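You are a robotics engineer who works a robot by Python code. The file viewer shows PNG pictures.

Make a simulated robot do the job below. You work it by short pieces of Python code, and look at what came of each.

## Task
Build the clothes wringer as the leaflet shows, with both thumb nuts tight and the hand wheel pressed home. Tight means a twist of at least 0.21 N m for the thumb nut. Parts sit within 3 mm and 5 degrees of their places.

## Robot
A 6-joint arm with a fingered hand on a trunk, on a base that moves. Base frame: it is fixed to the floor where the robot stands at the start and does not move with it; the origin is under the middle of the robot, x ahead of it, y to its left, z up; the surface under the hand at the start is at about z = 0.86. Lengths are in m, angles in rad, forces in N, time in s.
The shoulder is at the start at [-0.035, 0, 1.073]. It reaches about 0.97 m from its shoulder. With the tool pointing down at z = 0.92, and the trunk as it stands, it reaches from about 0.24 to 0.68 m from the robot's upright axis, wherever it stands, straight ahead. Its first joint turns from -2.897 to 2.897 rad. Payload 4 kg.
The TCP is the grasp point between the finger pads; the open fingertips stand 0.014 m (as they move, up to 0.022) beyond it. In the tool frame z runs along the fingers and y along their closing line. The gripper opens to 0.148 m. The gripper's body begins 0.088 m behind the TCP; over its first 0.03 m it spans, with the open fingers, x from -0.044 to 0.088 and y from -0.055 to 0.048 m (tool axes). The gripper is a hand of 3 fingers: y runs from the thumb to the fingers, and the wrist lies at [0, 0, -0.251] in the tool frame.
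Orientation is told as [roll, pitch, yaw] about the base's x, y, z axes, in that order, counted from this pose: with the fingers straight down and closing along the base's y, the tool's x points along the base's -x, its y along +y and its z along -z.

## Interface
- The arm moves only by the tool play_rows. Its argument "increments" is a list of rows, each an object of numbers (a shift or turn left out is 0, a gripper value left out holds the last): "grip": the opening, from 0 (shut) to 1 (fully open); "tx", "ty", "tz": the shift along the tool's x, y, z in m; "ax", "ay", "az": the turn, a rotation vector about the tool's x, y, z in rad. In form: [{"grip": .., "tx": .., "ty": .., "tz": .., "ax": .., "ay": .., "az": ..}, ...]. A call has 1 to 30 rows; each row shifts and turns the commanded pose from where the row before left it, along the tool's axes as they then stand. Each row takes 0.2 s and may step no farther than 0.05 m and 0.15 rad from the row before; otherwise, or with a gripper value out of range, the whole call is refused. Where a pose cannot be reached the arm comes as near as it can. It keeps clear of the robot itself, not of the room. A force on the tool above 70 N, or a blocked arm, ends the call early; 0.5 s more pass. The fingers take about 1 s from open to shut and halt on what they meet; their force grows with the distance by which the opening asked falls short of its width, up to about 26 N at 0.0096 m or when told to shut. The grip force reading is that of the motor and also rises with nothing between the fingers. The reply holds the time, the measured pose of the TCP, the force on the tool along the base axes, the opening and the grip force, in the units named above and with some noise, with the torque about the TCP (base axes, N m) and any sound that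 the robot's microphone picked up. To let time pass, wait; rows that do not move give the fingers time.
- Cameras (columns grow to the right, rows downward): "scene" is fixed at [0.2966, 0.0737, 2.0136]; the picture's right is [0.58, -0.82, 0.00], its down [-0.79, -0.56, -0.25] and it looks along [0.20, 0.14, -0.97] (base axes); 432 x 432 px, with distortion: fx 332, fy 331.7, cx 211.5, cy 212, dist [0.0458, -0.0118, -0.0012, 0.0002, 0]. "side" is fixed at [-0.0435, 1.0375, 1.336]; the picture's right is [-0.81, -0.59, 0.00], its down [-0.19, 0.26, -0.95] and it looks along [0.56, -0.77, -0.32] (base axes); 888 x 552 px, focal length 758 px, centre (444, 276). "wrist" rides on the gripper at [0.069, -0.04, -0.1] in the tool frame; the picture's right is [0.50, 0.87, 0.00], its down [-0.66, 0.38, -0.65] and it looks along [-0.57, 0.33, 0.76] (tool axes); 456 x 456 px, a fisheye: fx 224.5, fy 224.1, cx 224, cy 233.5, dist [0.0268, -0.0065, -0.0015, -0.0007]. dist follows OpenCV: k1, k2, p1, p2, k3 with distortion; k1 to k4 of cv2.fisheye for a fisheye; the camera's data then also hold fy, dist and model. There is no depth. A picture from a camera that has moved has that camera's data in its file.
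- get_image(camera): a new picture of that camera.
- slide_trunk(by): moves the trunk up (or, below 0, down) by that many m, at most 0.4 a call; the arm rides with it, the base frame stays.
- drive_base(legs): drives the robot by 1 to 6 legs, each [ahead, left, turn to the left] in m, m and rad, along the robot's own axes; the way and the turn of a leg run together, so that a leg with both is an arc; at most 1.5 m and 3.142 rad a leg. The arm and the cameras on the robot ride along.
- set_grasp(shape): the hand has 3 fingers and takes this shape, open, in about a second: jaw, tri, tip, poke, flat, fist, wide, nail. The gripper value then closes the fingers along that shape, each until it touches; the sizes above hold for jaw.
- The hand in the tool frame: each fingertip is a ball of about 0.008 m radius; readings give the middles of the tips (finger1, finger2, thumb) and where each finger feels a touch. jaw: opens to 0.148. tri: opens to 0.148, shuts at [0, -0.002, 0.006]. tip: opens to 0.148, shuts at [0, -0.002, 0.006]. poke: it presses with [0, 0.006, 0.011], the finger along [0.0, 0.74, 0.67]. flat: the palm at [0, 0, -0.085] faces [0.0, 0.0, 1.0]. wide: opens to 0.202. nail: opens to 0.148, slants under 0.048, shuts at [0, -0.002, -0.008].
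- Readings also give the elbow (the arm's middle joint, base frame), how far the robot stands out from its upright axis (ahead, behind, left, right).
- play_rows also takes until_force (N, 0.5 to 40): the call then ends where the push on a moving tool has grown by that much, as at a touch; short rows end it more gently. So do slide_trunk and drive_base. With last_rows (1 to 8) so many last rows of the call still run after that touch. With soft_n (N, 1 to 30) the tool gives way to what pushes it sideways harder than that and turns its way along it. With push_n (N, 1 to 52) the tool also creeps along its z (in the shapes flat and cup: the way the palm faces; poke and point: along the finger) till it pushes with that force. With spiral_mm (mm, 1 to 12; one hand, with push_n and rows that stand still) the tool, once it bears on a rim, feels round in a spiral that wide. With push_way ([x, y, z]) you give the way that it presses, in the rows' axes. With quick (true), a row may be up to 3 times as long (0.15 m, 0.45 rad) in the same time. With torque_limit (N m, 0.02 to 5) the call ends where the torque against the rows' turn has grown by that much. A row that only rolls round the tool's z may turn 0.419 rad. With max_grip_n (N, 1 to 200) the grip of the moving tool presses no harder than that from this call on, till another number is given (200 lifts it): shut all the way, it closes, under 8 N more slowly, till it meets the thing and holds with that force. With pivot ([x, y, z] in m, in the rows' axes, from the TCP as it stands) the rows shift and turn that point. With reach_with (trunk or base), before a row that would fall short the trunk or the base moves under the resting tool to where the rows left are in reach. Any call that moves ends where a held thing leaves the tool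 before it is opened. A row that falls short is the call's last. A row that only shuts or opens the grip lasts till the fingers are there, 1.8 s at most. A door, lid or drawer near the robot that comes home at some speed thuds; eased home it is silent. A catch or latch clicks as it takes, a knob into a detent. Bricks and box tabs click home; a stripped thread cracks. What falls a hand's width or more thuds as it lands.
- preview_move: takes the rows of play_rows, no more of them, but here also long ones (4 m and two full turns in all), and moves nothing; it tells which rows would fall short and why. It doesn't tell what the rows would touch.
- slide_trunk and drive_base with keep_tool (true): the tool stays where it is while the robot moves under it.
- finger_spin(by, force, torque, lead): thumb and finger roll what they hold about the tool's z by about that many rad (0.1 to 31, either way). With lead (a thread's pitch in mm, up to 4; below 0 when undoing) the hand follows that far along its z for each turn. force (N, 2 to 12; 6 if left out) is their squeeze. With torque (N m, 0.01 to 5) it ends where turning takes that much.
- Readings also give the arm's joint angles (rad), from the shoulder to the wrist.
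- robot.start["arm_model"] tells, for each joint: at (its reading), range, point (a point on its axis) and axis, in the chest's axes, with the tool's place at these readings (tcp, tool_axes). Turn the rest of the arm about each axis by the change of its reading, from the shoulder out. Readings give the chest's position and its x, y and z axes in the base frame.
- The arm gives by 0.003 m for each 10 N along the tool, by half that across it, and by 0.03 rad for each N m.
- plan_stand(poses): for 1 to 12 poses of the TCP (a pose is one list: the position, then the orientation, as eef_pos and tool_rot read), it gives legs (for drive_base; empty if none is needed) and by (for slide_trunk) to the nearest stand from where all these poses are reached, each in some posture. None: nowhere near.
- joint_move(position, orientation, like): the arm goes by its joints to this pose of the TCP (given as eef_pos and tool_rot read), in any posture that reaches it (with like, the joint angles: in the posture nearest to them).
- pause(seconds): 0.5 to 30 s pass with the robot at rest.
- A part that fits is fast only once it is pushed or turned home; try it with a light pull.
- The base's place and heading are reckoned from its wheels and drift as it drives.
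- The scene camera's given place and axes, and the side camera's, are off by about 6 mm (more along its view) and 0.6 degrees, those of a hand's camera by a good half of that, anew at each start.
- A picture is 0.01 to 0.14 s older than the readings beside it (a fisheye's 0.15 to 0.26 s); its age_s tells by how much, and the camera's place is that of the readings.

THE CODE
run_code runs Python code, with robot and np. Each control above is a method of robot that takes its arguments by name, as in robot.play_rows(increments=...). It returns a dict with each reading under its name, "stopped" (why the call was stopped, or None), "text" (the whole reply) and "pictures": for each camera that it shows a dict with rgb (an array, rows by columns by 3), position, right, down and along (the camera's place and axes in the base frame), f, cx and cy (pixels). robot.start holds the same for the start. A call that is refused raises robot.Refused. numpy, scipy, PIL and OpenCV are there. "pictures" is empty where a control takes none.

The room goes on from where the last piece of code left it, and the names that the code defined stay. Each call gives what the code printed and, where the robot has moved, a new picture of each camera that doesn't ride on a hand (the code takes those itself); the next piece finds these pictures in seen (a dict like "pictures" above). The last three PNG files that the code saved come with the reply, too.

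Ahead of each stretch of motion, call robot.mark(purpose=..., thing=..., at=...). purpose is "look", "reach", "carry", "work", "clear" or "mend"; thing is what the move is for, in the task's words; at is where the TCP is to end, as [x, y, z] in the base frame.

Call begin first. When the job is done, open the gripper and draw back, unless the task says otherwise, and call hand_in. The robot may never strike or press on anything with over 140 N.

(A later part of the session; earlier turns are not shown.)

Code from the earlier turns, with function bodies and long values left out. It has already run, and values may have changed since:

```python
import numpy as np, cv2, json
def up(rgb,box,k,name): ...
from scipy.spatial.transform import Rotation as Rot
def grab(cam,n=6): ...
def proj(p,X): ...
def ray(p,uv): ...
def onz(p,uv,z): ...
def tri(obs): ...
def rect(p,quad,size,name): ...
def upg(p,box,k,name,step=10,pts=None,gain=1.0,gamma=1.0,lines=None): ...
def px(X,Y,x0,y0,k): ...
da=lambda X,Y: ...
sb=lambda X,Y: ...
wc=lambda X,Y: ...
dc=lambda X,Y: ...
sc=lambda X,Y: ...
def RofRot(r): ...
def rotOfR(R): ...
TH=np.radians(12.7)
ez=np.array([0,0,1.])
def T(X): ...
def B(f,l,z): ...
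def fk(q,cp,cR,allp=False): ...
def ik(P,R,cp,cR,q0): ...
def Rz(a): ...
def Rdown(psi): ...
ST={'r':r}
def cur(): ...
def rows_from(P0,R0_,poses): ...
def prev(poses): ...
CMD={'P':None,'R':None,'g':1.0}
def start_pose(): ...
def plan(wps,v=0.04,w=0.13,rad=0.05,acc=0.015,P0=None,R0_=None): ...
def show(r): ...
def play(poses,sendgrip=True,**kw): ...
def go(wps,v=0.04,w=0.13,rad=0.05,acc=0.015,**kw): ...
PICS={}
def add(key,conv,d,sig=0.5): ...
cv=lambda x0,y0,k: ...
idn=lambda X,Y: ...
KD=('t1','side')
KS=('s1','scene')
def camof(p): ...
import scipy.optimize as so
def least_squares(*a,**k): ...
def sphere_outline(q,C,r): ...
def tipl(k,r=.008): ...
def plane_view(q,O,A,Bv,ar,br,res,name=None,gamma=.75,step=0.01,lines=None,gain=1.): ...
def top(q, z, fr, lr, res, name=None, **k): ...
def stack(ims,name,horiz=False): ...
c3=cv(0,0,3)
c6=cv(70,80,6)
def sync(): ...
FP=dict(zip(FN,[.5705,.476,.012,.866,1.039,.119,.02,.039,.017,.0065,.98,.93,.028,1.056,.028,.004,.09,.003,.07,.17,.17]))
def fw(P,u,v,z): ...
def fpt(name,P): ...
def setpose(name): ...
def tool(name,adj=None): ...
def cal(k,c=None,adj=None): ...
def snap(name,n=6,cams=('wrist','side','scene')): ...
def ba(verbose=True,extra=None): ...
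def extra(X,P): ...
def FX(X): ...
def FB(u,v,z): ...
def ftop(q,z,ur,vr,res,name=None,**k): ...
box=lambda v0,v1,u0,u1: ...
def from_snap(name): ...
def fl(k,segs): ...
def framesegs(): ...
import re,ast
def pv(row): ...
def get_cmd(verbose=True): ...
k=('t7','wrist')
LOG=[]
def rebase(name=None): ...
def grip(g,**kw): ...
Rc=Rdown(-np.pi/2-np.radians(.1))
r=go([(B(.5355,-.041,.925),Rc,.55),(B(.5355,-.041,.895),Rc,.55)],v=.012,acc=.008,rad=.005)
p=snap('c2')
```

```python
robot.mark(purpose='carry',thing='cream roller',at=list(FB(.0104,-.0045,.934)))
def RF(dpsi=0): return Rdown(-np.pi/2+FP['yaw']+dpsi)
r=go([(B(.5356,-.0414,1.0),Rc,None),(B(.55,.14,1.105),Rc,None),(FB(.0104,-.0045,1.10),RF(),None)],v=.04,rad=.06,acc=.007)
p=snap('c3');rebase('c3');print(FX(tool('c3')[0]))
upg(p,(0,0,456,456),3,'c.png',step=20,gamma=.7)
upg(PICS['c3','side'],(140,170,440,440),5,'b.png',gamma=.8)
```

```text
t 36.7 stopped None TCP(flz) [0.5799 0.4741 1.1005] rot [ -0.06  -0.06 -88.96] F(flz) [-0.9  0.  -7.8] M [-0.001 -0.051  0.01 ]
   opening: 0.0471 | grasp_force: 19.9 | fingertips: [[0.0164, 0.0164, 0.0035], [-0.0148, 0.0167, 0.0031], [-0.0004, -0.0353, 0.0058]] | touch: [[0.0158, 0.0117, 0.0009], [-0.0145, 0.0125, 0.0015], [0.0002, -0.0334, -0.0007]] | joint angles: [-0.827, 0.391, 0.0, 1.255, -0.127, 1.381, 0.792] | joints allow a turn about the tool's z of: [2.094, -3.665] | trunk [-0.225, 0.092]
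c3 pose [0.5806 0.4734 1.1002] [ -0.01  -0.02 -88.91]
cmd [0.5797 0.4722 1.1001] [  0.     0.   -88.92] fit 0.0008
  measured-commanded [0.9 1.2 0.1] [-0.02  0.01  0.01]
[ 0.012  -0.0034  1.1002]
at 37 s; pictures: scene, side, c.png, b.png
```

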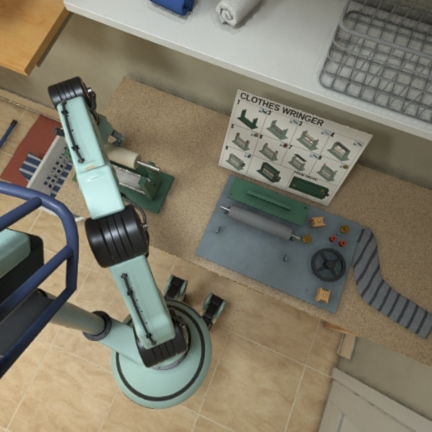

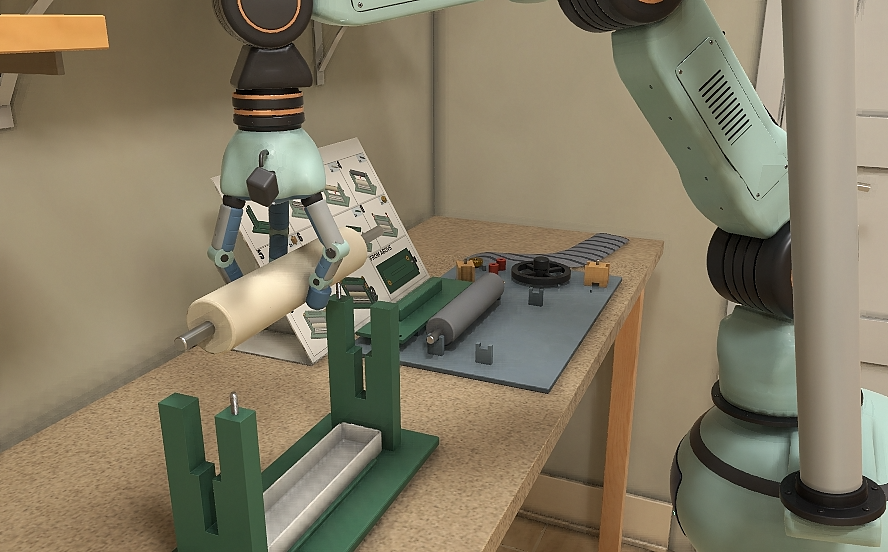

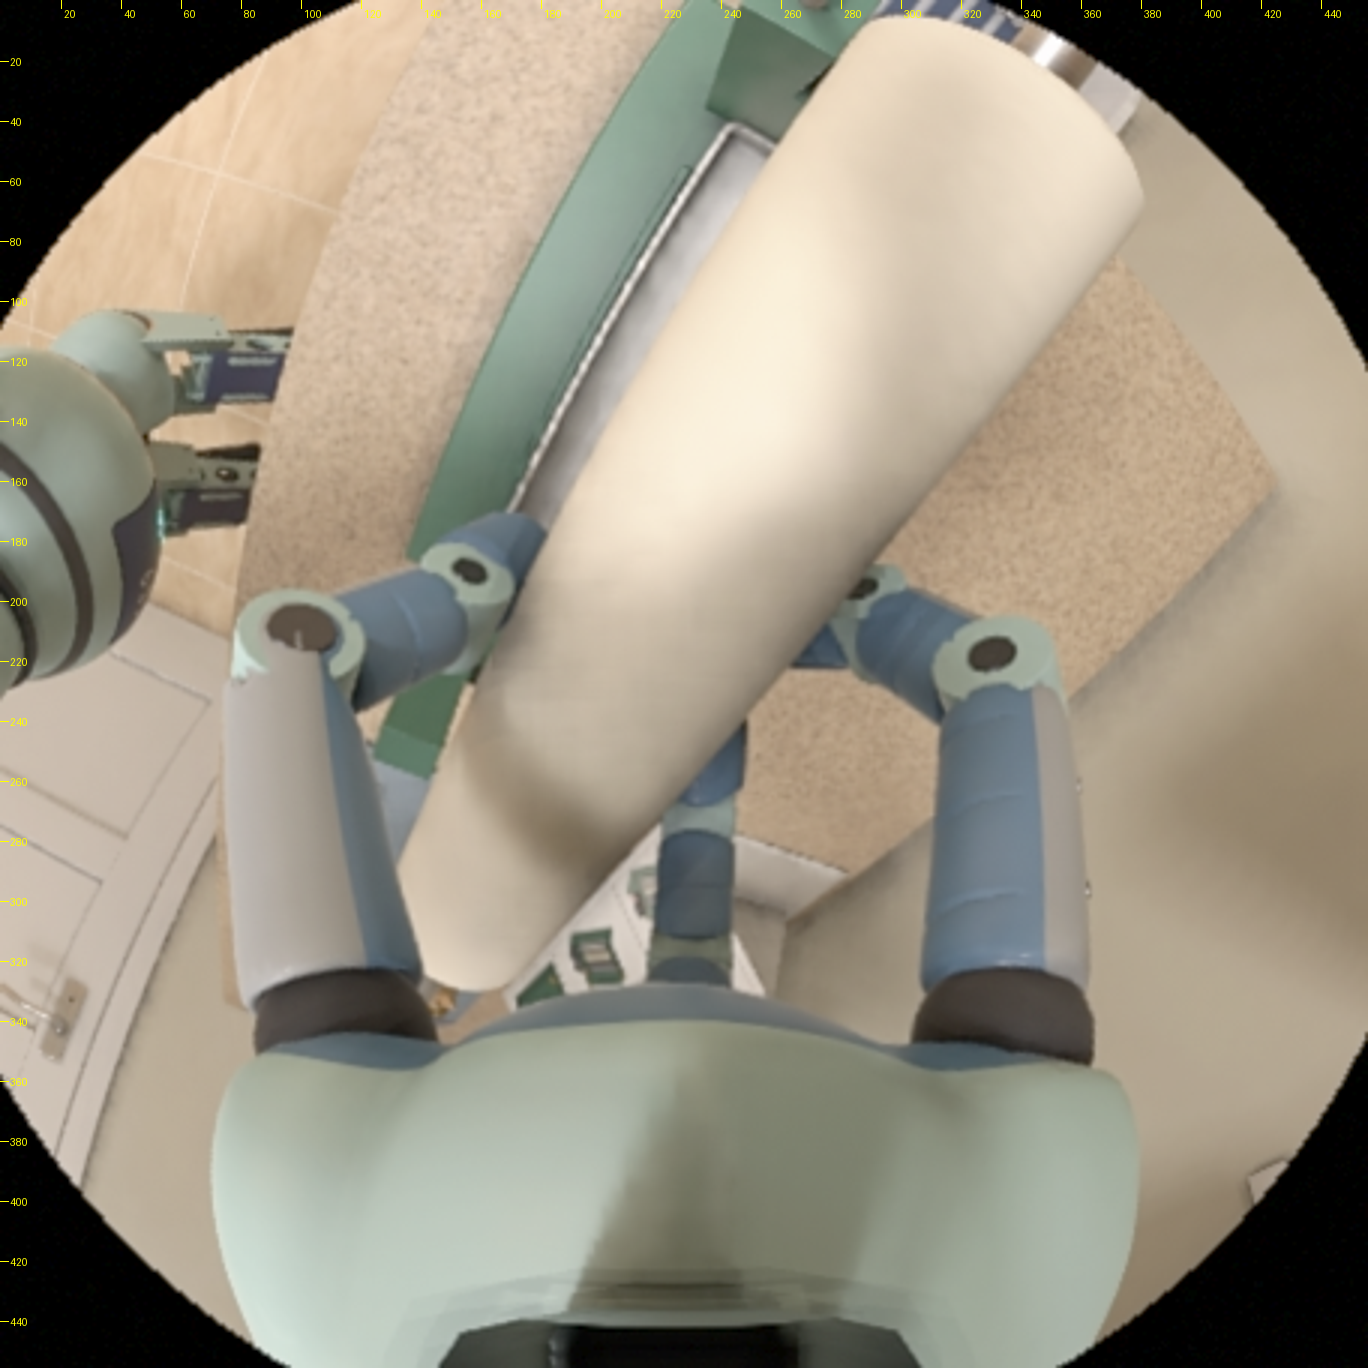

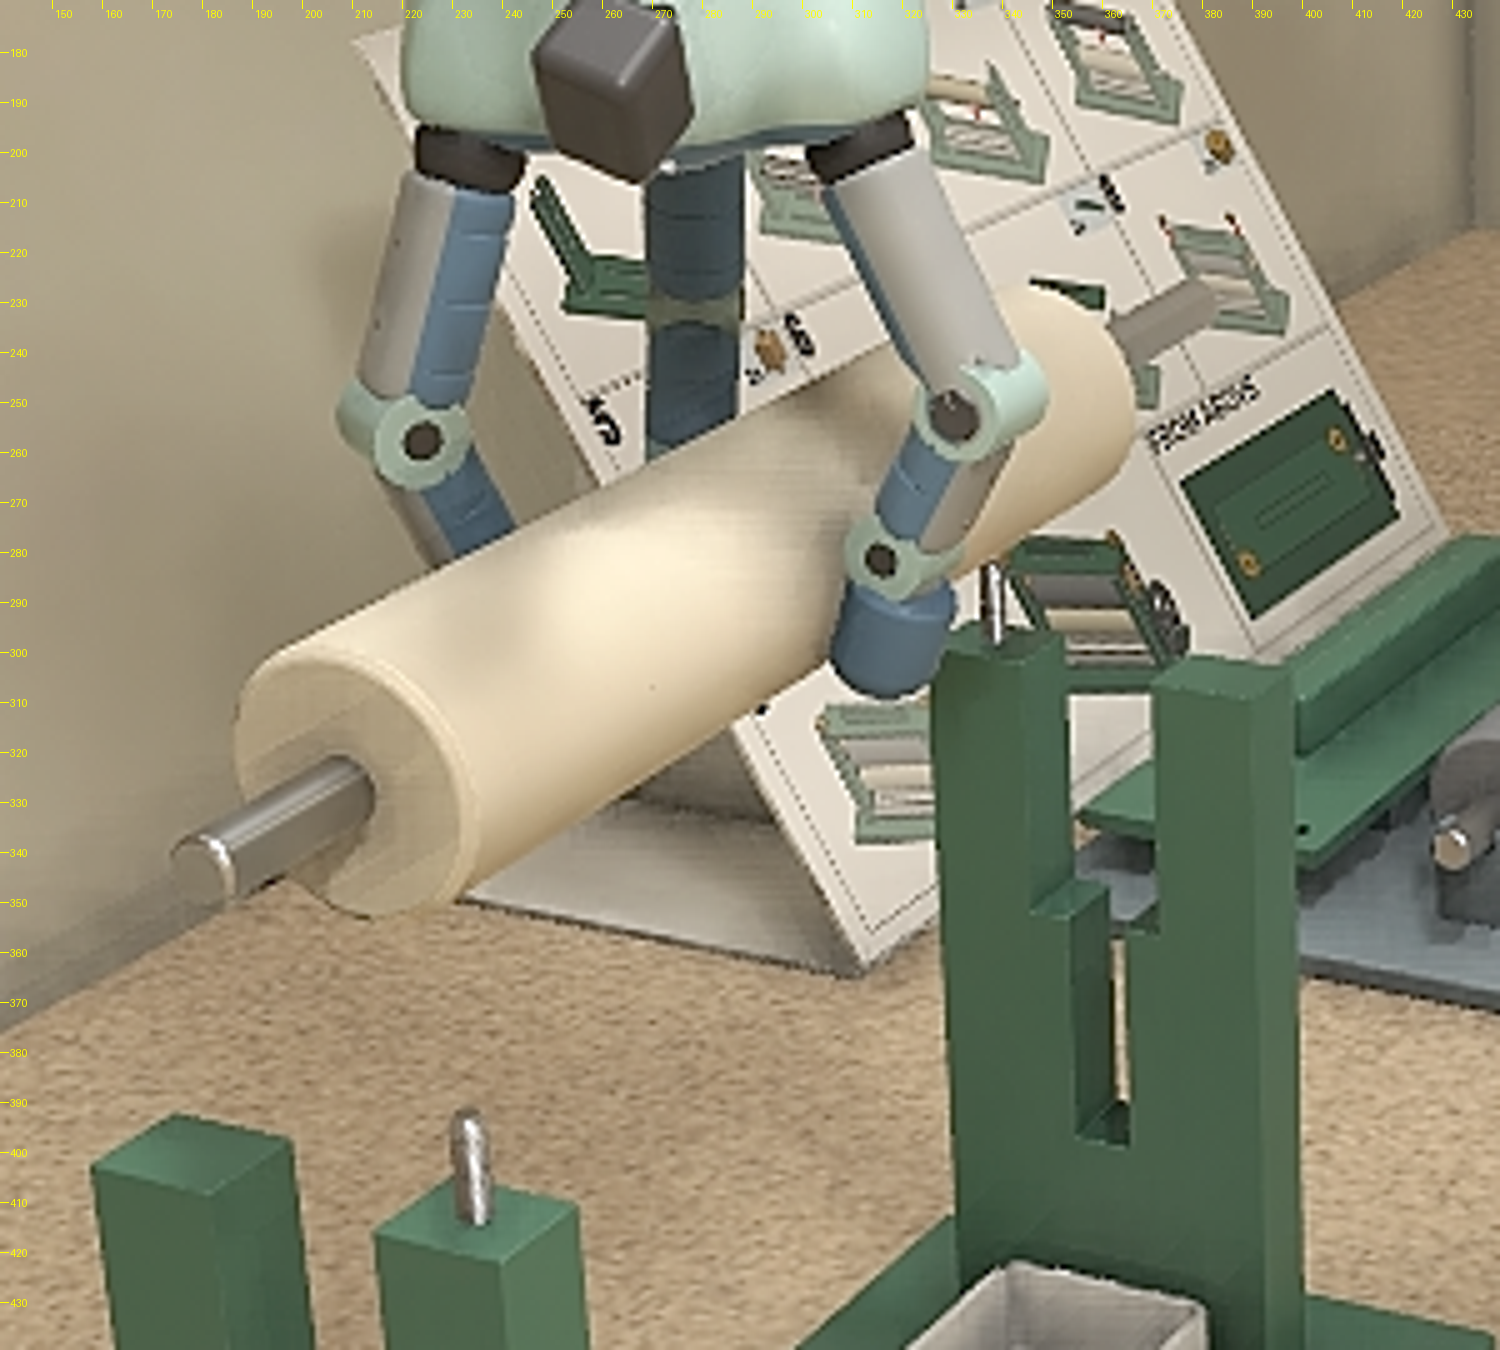

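```python
from scipy.ndimage import map_coordinates,gaussian_filter
def samp(img,pts): return np.stack([map_coordinates(img[...,c],[pts[...,1],pts[...,0]],order=1,mode='nearest') for c in range(3)],-1)
def edge_search(img,uv,n,w=3.):
    t=np.arange(-w-1,w+1.01,.25);tg=np.array([-n[1],n[0]])
    pr=np.mean([samp(img,uv+t[:,None]*n+o*tg) for o in (-1,0,1)],0)
    g=np.linalg.norm(pr[8:]-pr[:-8],axis=1);tt=t[4:-4];i=g.argmax()
    m=(np.abs(tt-tt[i])<=1.01);wt=np.maximum(g[m]-.5*g[i],0)
    return uv+n*(tt[m]@wt/wt.sum()),g[i]
def cyl_curves(x,q,spec):
    """x=(u,v,z,yaw,pitch,R,halfL,ra,La,Lb) in frame coords; spec=list of (kind,args)"""
    C=FB(*x[:3]);U=FB(1,0,0)-FB(0,0,0);V=FB(0,1,0)-FB(0,0,0)
    a=V-x[3]*U+x[4]*ez;a/=np.linalg.norm(a);e1=np.cross(a,ez);e1/=np.linalg.norm(e1);e2=np.cross(e1,a)
    out=[]
    for kind,rad,A in spec:
        rr=x[5] if rad=='R' else x[7]
        if kind=='sil':
            sg,v0,v1=A;d=q['position']-C;d-=a*(d@a);Ld=np.linalg.norm(d);d/=Ld;b=np.cross(a,d)
            off=rr*(d*rr/Ld+sg*b*np.sqrt(1-(rr/Ld)**2));out.append(C+off+np.linspace(v0,v1,14)[:,None]*a)
        else:
            v,t0,t1=A;v={'L':x[6],'R':-x[6],'aL':x[8],'aR':-x[9]}[v];t=np.radians(np.linspace(t0,t1,12))[:,None]
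            out.append(C+v*a+rr*(np.cos(t)*e1+np.sin(t)*e2))
    return out
def edgefit(curves,x0,sig0,keys,iters=(4,2.5,1.5),thr=12):
    x=np.array(x0,float);Q={k:cal(k) for k in keys}
    for w in iters:
        M={}
        for k in keys:
            L=[]
            for c in curves(x,Q[k],k):
                uv=proj(Q[k],c);tg=np.gradient(uv,axis=0);tg/=np.linalg.norm(tg,axis=1)[:,None];n=np.stack([tg[:,1],-tg[:,0]],1)
                for i in range(len(uv)):
                    e,g=edge_search(PICS[k]['rgbf'],uv[i],n[i],w);L.append(np.r_[e,n[i],g>thr])
            M[k]=np.array(L)
        def res(x):
            o=[((proj(Q[k],np.concatenate(curves(x,Q[k],k)))-M[k][:,:2])*M[k][:,2:4]).sum(1)*M[k][:,4]/.5 for k in keys]
            return np.concatenate(o+[(x-x0)/np.array(sig0)])
        o=so.least_squares(res,x,loss='cauchy',f_scale=1.5,x_scale=np.array(sig0));x=o.x
    sd=np.sqrt(np.diag(np.linalg.inv(o.jac.T@o.jac)))
    print('fit',(x*1000).round(1),'sd',(sd*1000).round(1),'med',np.median(np.abs(o.fun)).round(2));return x
def drawfit(curves,x,k,box,z,name,gamma=.8):
    q=cal(k);upg(PICS[k],box,z,name,gamma=gamma,step=20,lines=[proj(q,c) for c in curves(x,q,k)])
SP={'wrist':[('sil','R',(1,.03,.11)),('sil','R',(-1,.03,.11)),('sil','R',(1,-.10,-.02)),('sil','R',(-1,-.1,-.05)),('end','R',('L',60,170)),('end','R',('R',60,130))],
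    'side':[('sil','R',(1,.06,.11)),('sil','R',(-1,.02,.11)),('sil','R',(1,-.08,.02)),('sil','R',(-1,-.08,.02)),('end','R',('L',-60,60)),('end','R',('R',110,200)),('sil','a',(1,.12,.14)),('sil','a',(-1,.12,.14)),('sil','a',(1,-.18,-.15)),('sil','a',(-1,-.18,-.15)),('end','a',('aL',-80,80)),('end','a',('aR',110,220))]}
cc=lambda x,q,k:cyl_curves(x,q,SP[k[1]])
x0=[.002,.001,1.0995,0,0,.024,.115,.006,.145,.185];sg0=[.005,.005,.005,.03,.03,.001,.001,.0005,.002,.002]
xc=edgefit(cc,x0,sg0,[('c3','wrist'),('c3','side')],iters=(6,4,2.5,1.5))
drawfit(cc,xc,('c3','wrist'),(100,0,400,345),4,'a.png');drawfit(cc,xc,('c3','side'),(160,210,400,370),6,'b.png')
```

```text
fit [   2.7    4.3 1102.1   17.9   -8.3   24.   113.5    6.   142.2  190.5] sd [0.1 0.3 0.1 1.  0.9 0.  0.3 0.1 0.5 0.9] med 0.51
at 37 s; pictures: a.png, b.png
```

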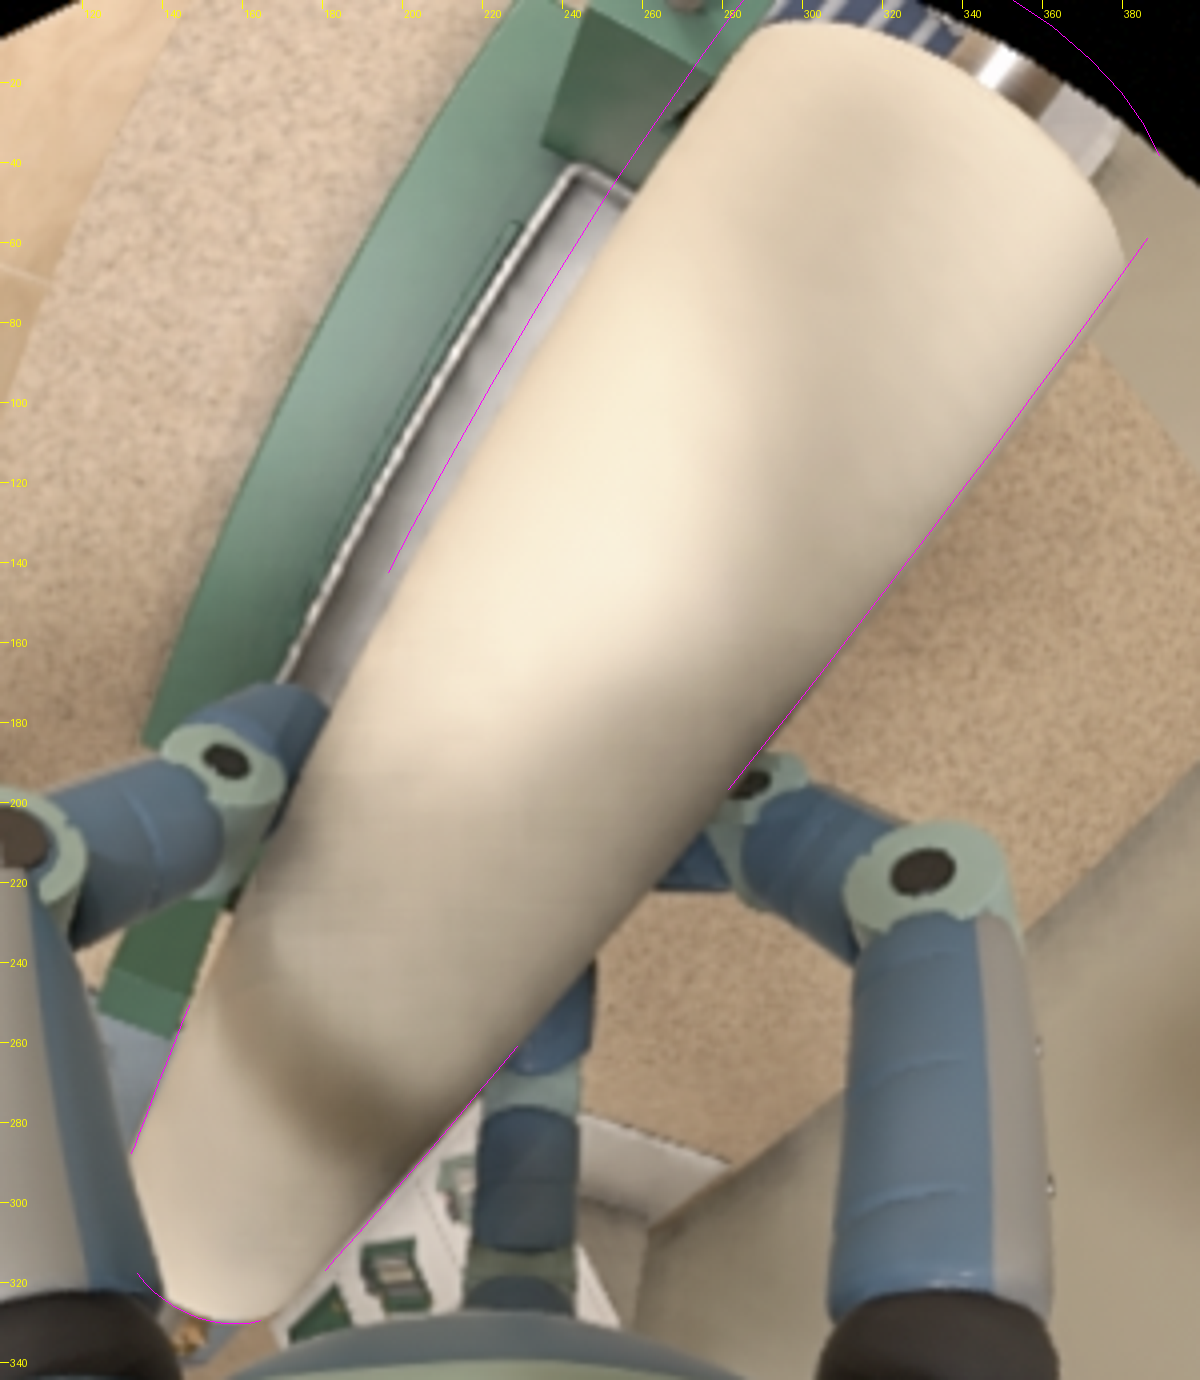

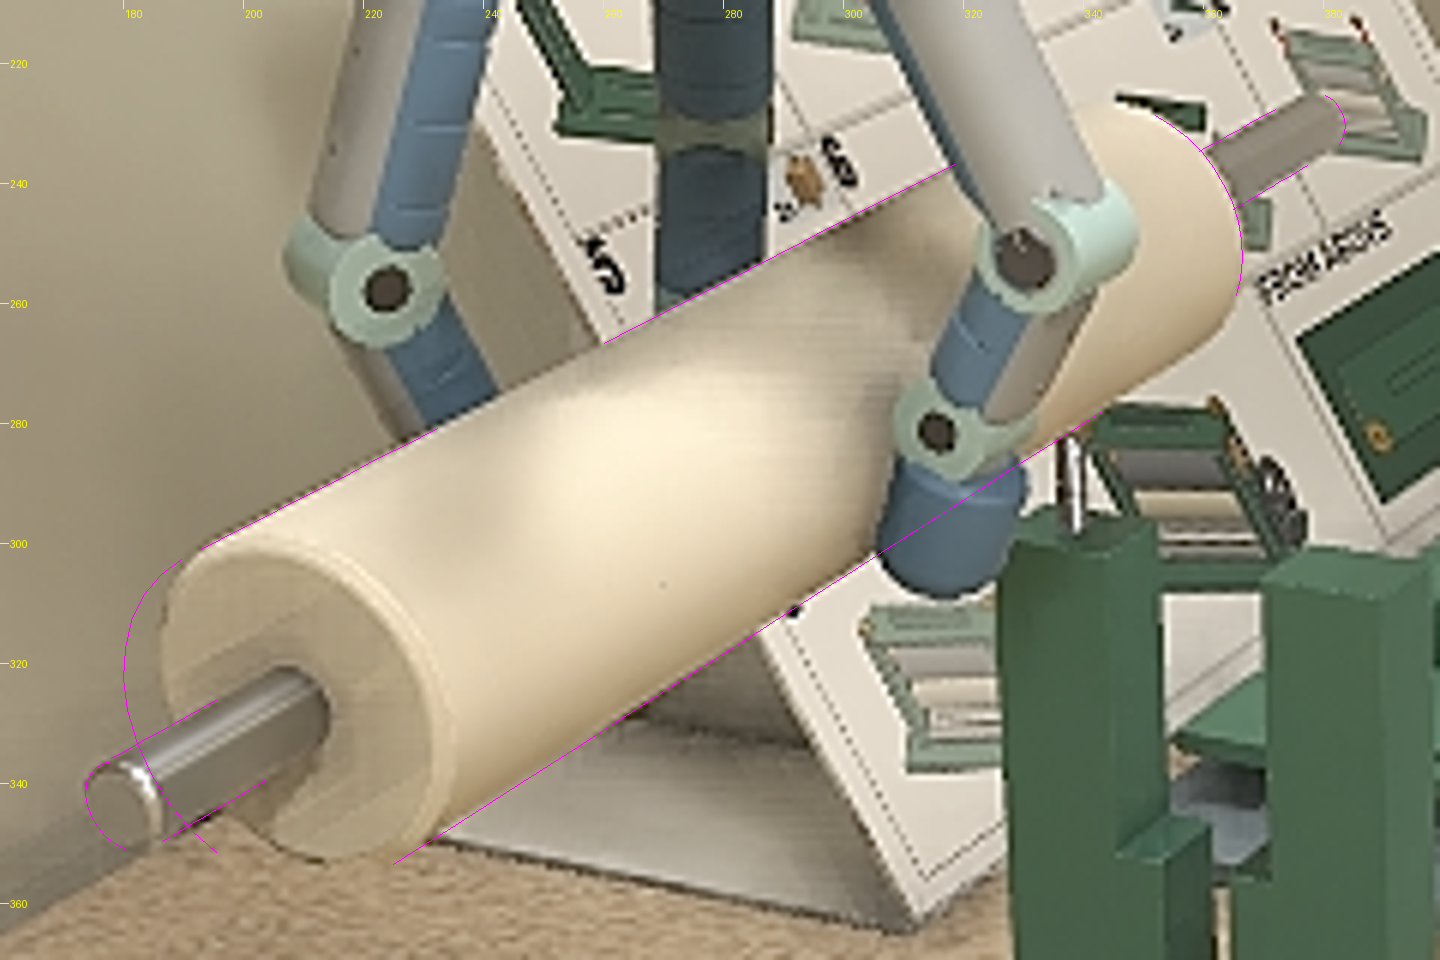

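```python
def cyl_seed(x0,sig,picks):
    U=FB(1,0,0)-FB(0,0,0);V=FB(0,1,0)-FB(0,0,0)
    Z=[(cal(k)['position'],ray(cal(k),uv),kind) for k,conv,kind,L in picks for uv in [conv(*a) for a in L]]
    def res(x):
        C=FB(*x[:3]);a=V-x[3]*U+x[4]*ez;a/=np.linalg.norm(a);o=[]
        for P,d,kind in Z:
            if kind in('R','a'):
                n=np.cross(d,a);n/=np.linalg.norm(n);o.append(abs((P-C)@n)-(x[5] if kind=='R' else x[7]))
            else:
                v,rr={'eL':(x[6],x[5]),'eR':(-x[6],x[5]),'aL':(x[8],x[7]),'aR':(-x[9],x[7])}[kind]
                t=np.linspace(0,2*np.pi,720)[:,None];e1=np.cross(a,ez);e1/=np.linalg.norm(e1);e2=np.cross(e1,a)
                c=C+v*a+rr*(np.cos(t)*e1+np.sin(t)*e2)-P
                ang=np.linalg.norm(np.cross(c,d),axis=1);i=ang.argmin();tg=c[(i+1)%720]-c[i-1];n=np.cross(tg,d);n/=np.linalg.norm(n);sg=np.sign(n@(c[i]-(C+v*a-P)));o.append(sg*(c[i]@n))
        return np.r_[np.array(o)/.0004,(x-x0)/sig]
    o=so.least_squares(res,x0,x_scale=sig,loss='soft_l1');print((o.x*1000).round(1),o.fun.round(1));return o.x
kw,kd=('c3','wrist'),('c3','side');cw=cv(100,0,4);cd=cv(160,210,6)
picks=[(kw,cw,'R',[(690,125),(640,200),(545,340),(460,480),(385,610),(215,960),(160,1090),(1000,430),(880,590),(790,715),(590,965),(400,1175)]),
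(kw,cw,'eL',[(800,22),(900,35),(1000,85),(1080,160)]),(kw,cw,'eR',[(200,1315),(240,1323)]),
(kd,cd,'R',[(300,498),(600,345),(880,202),(600,732),(800,603),(1090,423)]),(kd,cd,'eL',[(163,640),(178,575),(320,862)]),(kd,cd,'eR',[(1200,150),(1240,240)])]
x0=np.array(x0);sg0=np.array([.005,.01,.005,.03,.03,.002,.005,.0005,.005,.005])
xs=cyl_seed(x0,sg0,picks)
SP['wrist'][0]=('sil','R',(1,.03,.095));SP['wrist'][1]=('sil','R',(-1,.03,.095));SP['wrist'][4]=('end','R',('L',70,150))
xs[8]=.1465-xs[1];xs[9]=.186+xs[1]
xc=edgefit(cc,xs,sg0,[kw,kd],iters=(2.5,1.5))
drawfit(cc,xc,('c3','wrist'),(100,0,400,345),4,'a.png');drawfit(cc,xc,('c3','side'),(160,210,400,370),6,'b.png')
```

```text
[   3.8   -0.3 1101.5    4.3  -12.6   23.5  109.3    6.   145.   185. ] [-0.8 -1.3 -0.4 -0.1  0.5 -0.  -0.5 -3.8 -2.9 -0.8  1.  -1.6  2.6 -0.
 -1.2 -0.5  0.6 -1.1  1.   1.4  1.8  2.   1.1  2.   1.4 -0.6  0.3 -0.4
  0.7  0.4 -0.1  0.4  0.1 -0.4 -0.3 -1.1  0.   0.   0. ]
fit [   3.9   -0.2 1101.5    3.2  -17.8   23.7  108.8    5.9  143.4  188.1] sd [0.1 0.2 0.1 0.9 0.8 0.  0.2 0.1 0.4 0.7] med 0.6
at 37 s; pictures: a.png, b.png
```

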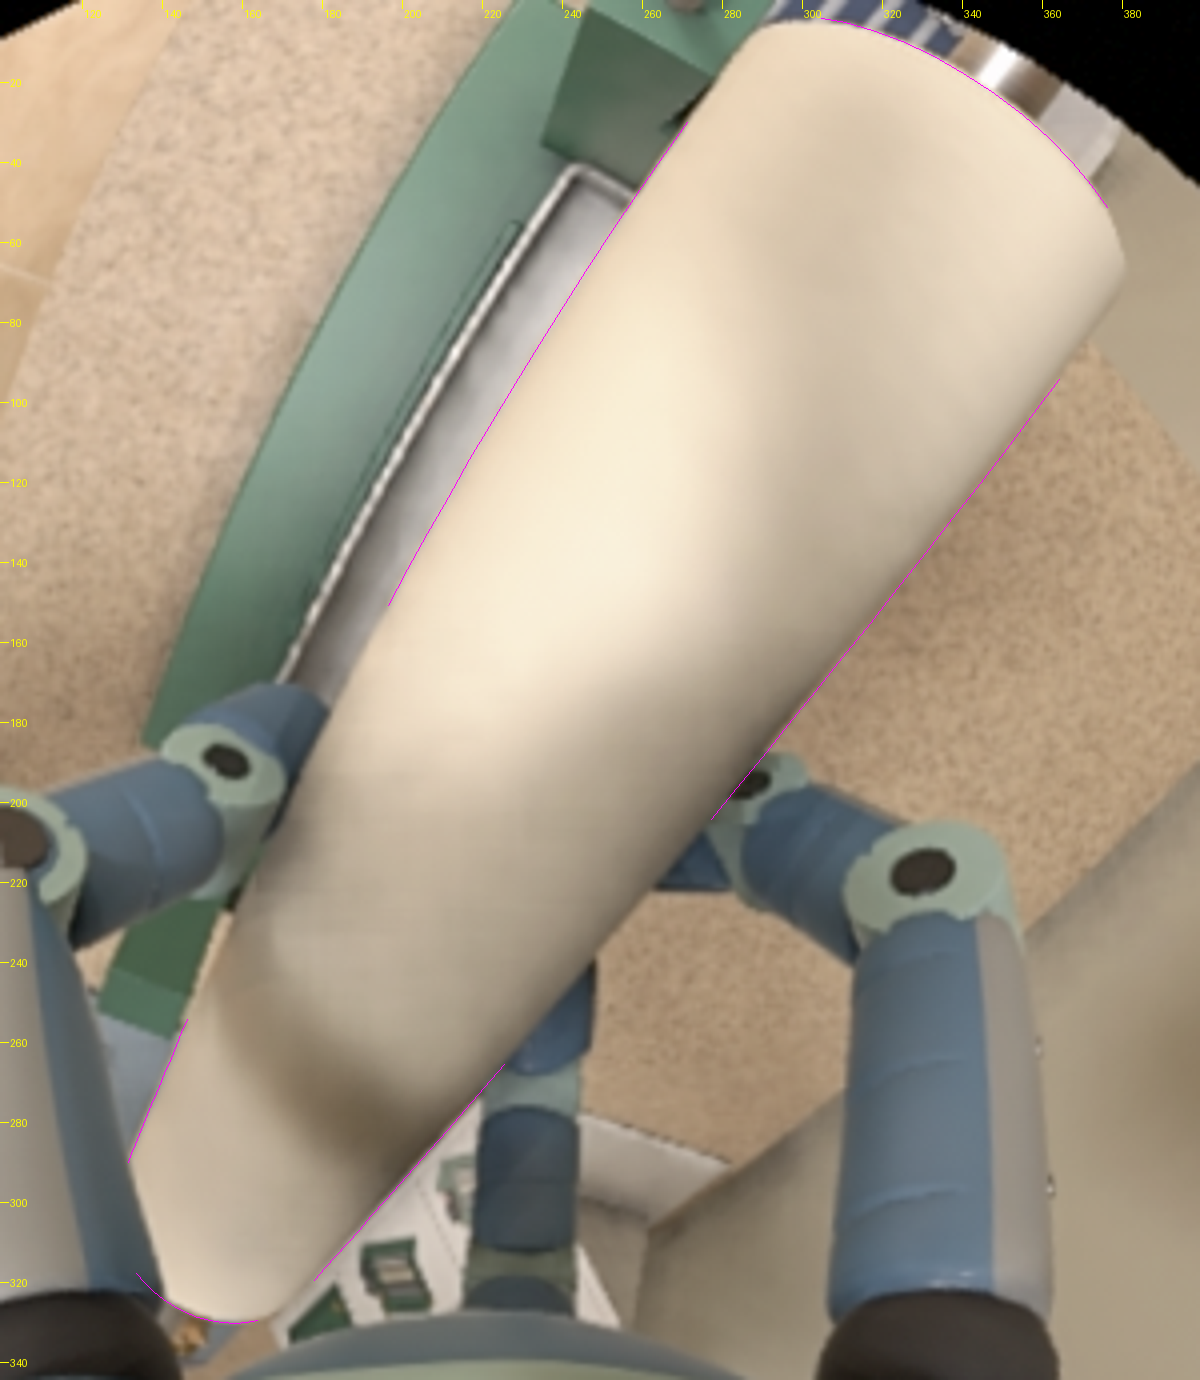

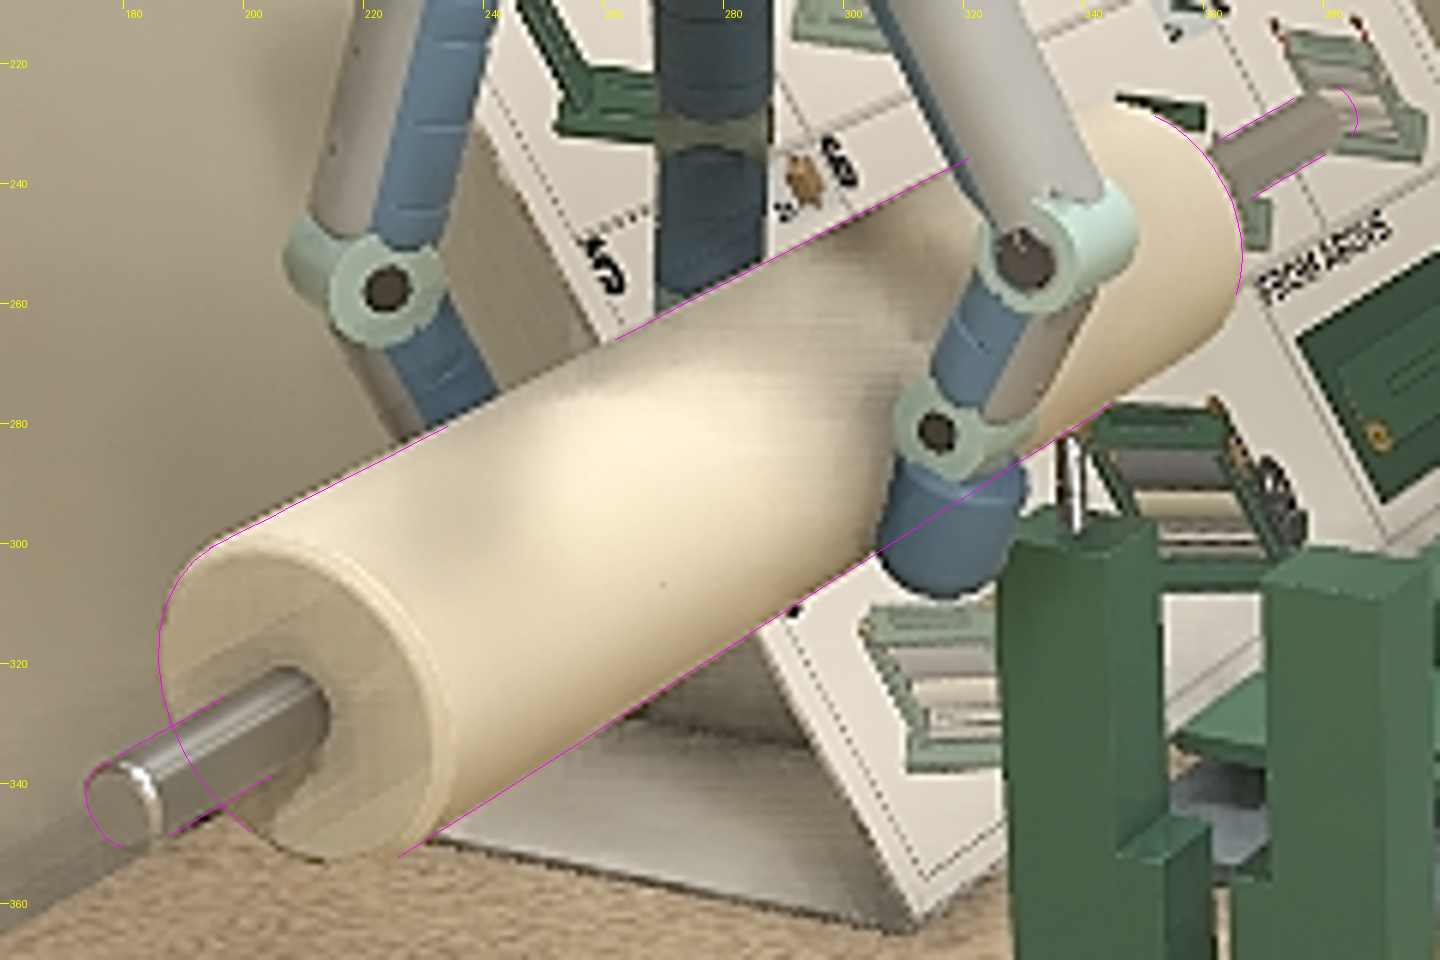

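```python
def FD(du,dv,dz): return FB(du,dv,dz)-FB(0,0,0)
P,R=CMD['P'].copy(),CMD['R'].copy()
Rn=Rz(-.003)@R
r=go([(P+FD(-.0039,0,-.03),Rn,None),(P+FD(-.0039,0,-.107),Rn,None)],v=.02,acc=.005,rad=.01)
p=snap('c4');rebase('c4');print(FX(tool('c4')[0]))
xs=xc.copy();xs[:3]+=FX(tool('c4')[0])-FX(tool('c3')[0]);xs[3]-=.003
drawfit(cc,xs,('c4','wrist'),(100,0,456,345),4,'a.png');drawfit(cc,xs,('c4','side'),(160,300,420,500),6,'b.png')
upg(PICS['c4','side'],(170,420,250,500),14,'c.png',gamma=.7,lines=fl(('c4','side'),framesegs()))
```

```text
t 39.2 stopped None TCP(flz) [0.5758 0.473  0.9923] rot [  0.06   0.06 -88.96] F(flz) [-0.6 -0.7 -7. ] M [ 0.023 -0.036  0.01 ]
   opening: 0.0474 | grasp_force: 20.1 | fingertips: [[0.0151, 0.0174, 0.003], [-0.0148, 0.0167, 0.0031], [-0.0004, -0.0353, 0.0058]] | touch: [[0.0148, 0.0118, 0.0013], [-0.0146, 0.0118, 0.0009], [0.0001, -0.0334, -0.001]] | joint angles: [-0.806, 0.45, 0.0, 1.477, -0.136, 1.1, 0.81] | joints allow a turn about the tool's z of: [2.094, -3.84] | trunk [-0.225, 0.092]
c4 pose [0.5766 0.4721 0.9929] [  0.06   0.03 -88.91]
cmd [0.5758 0.4724 0.9929] [  0.    -0.   -89.07] fit 0.0008
  measured-commanded [ 0.8 -0.3  0. ] [ 0.03 -0.06  0.16]
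[ 0.008  -0.0046  0.9929]
at 39 s; pictures: scene, side, a.png, b.png, c.png
```

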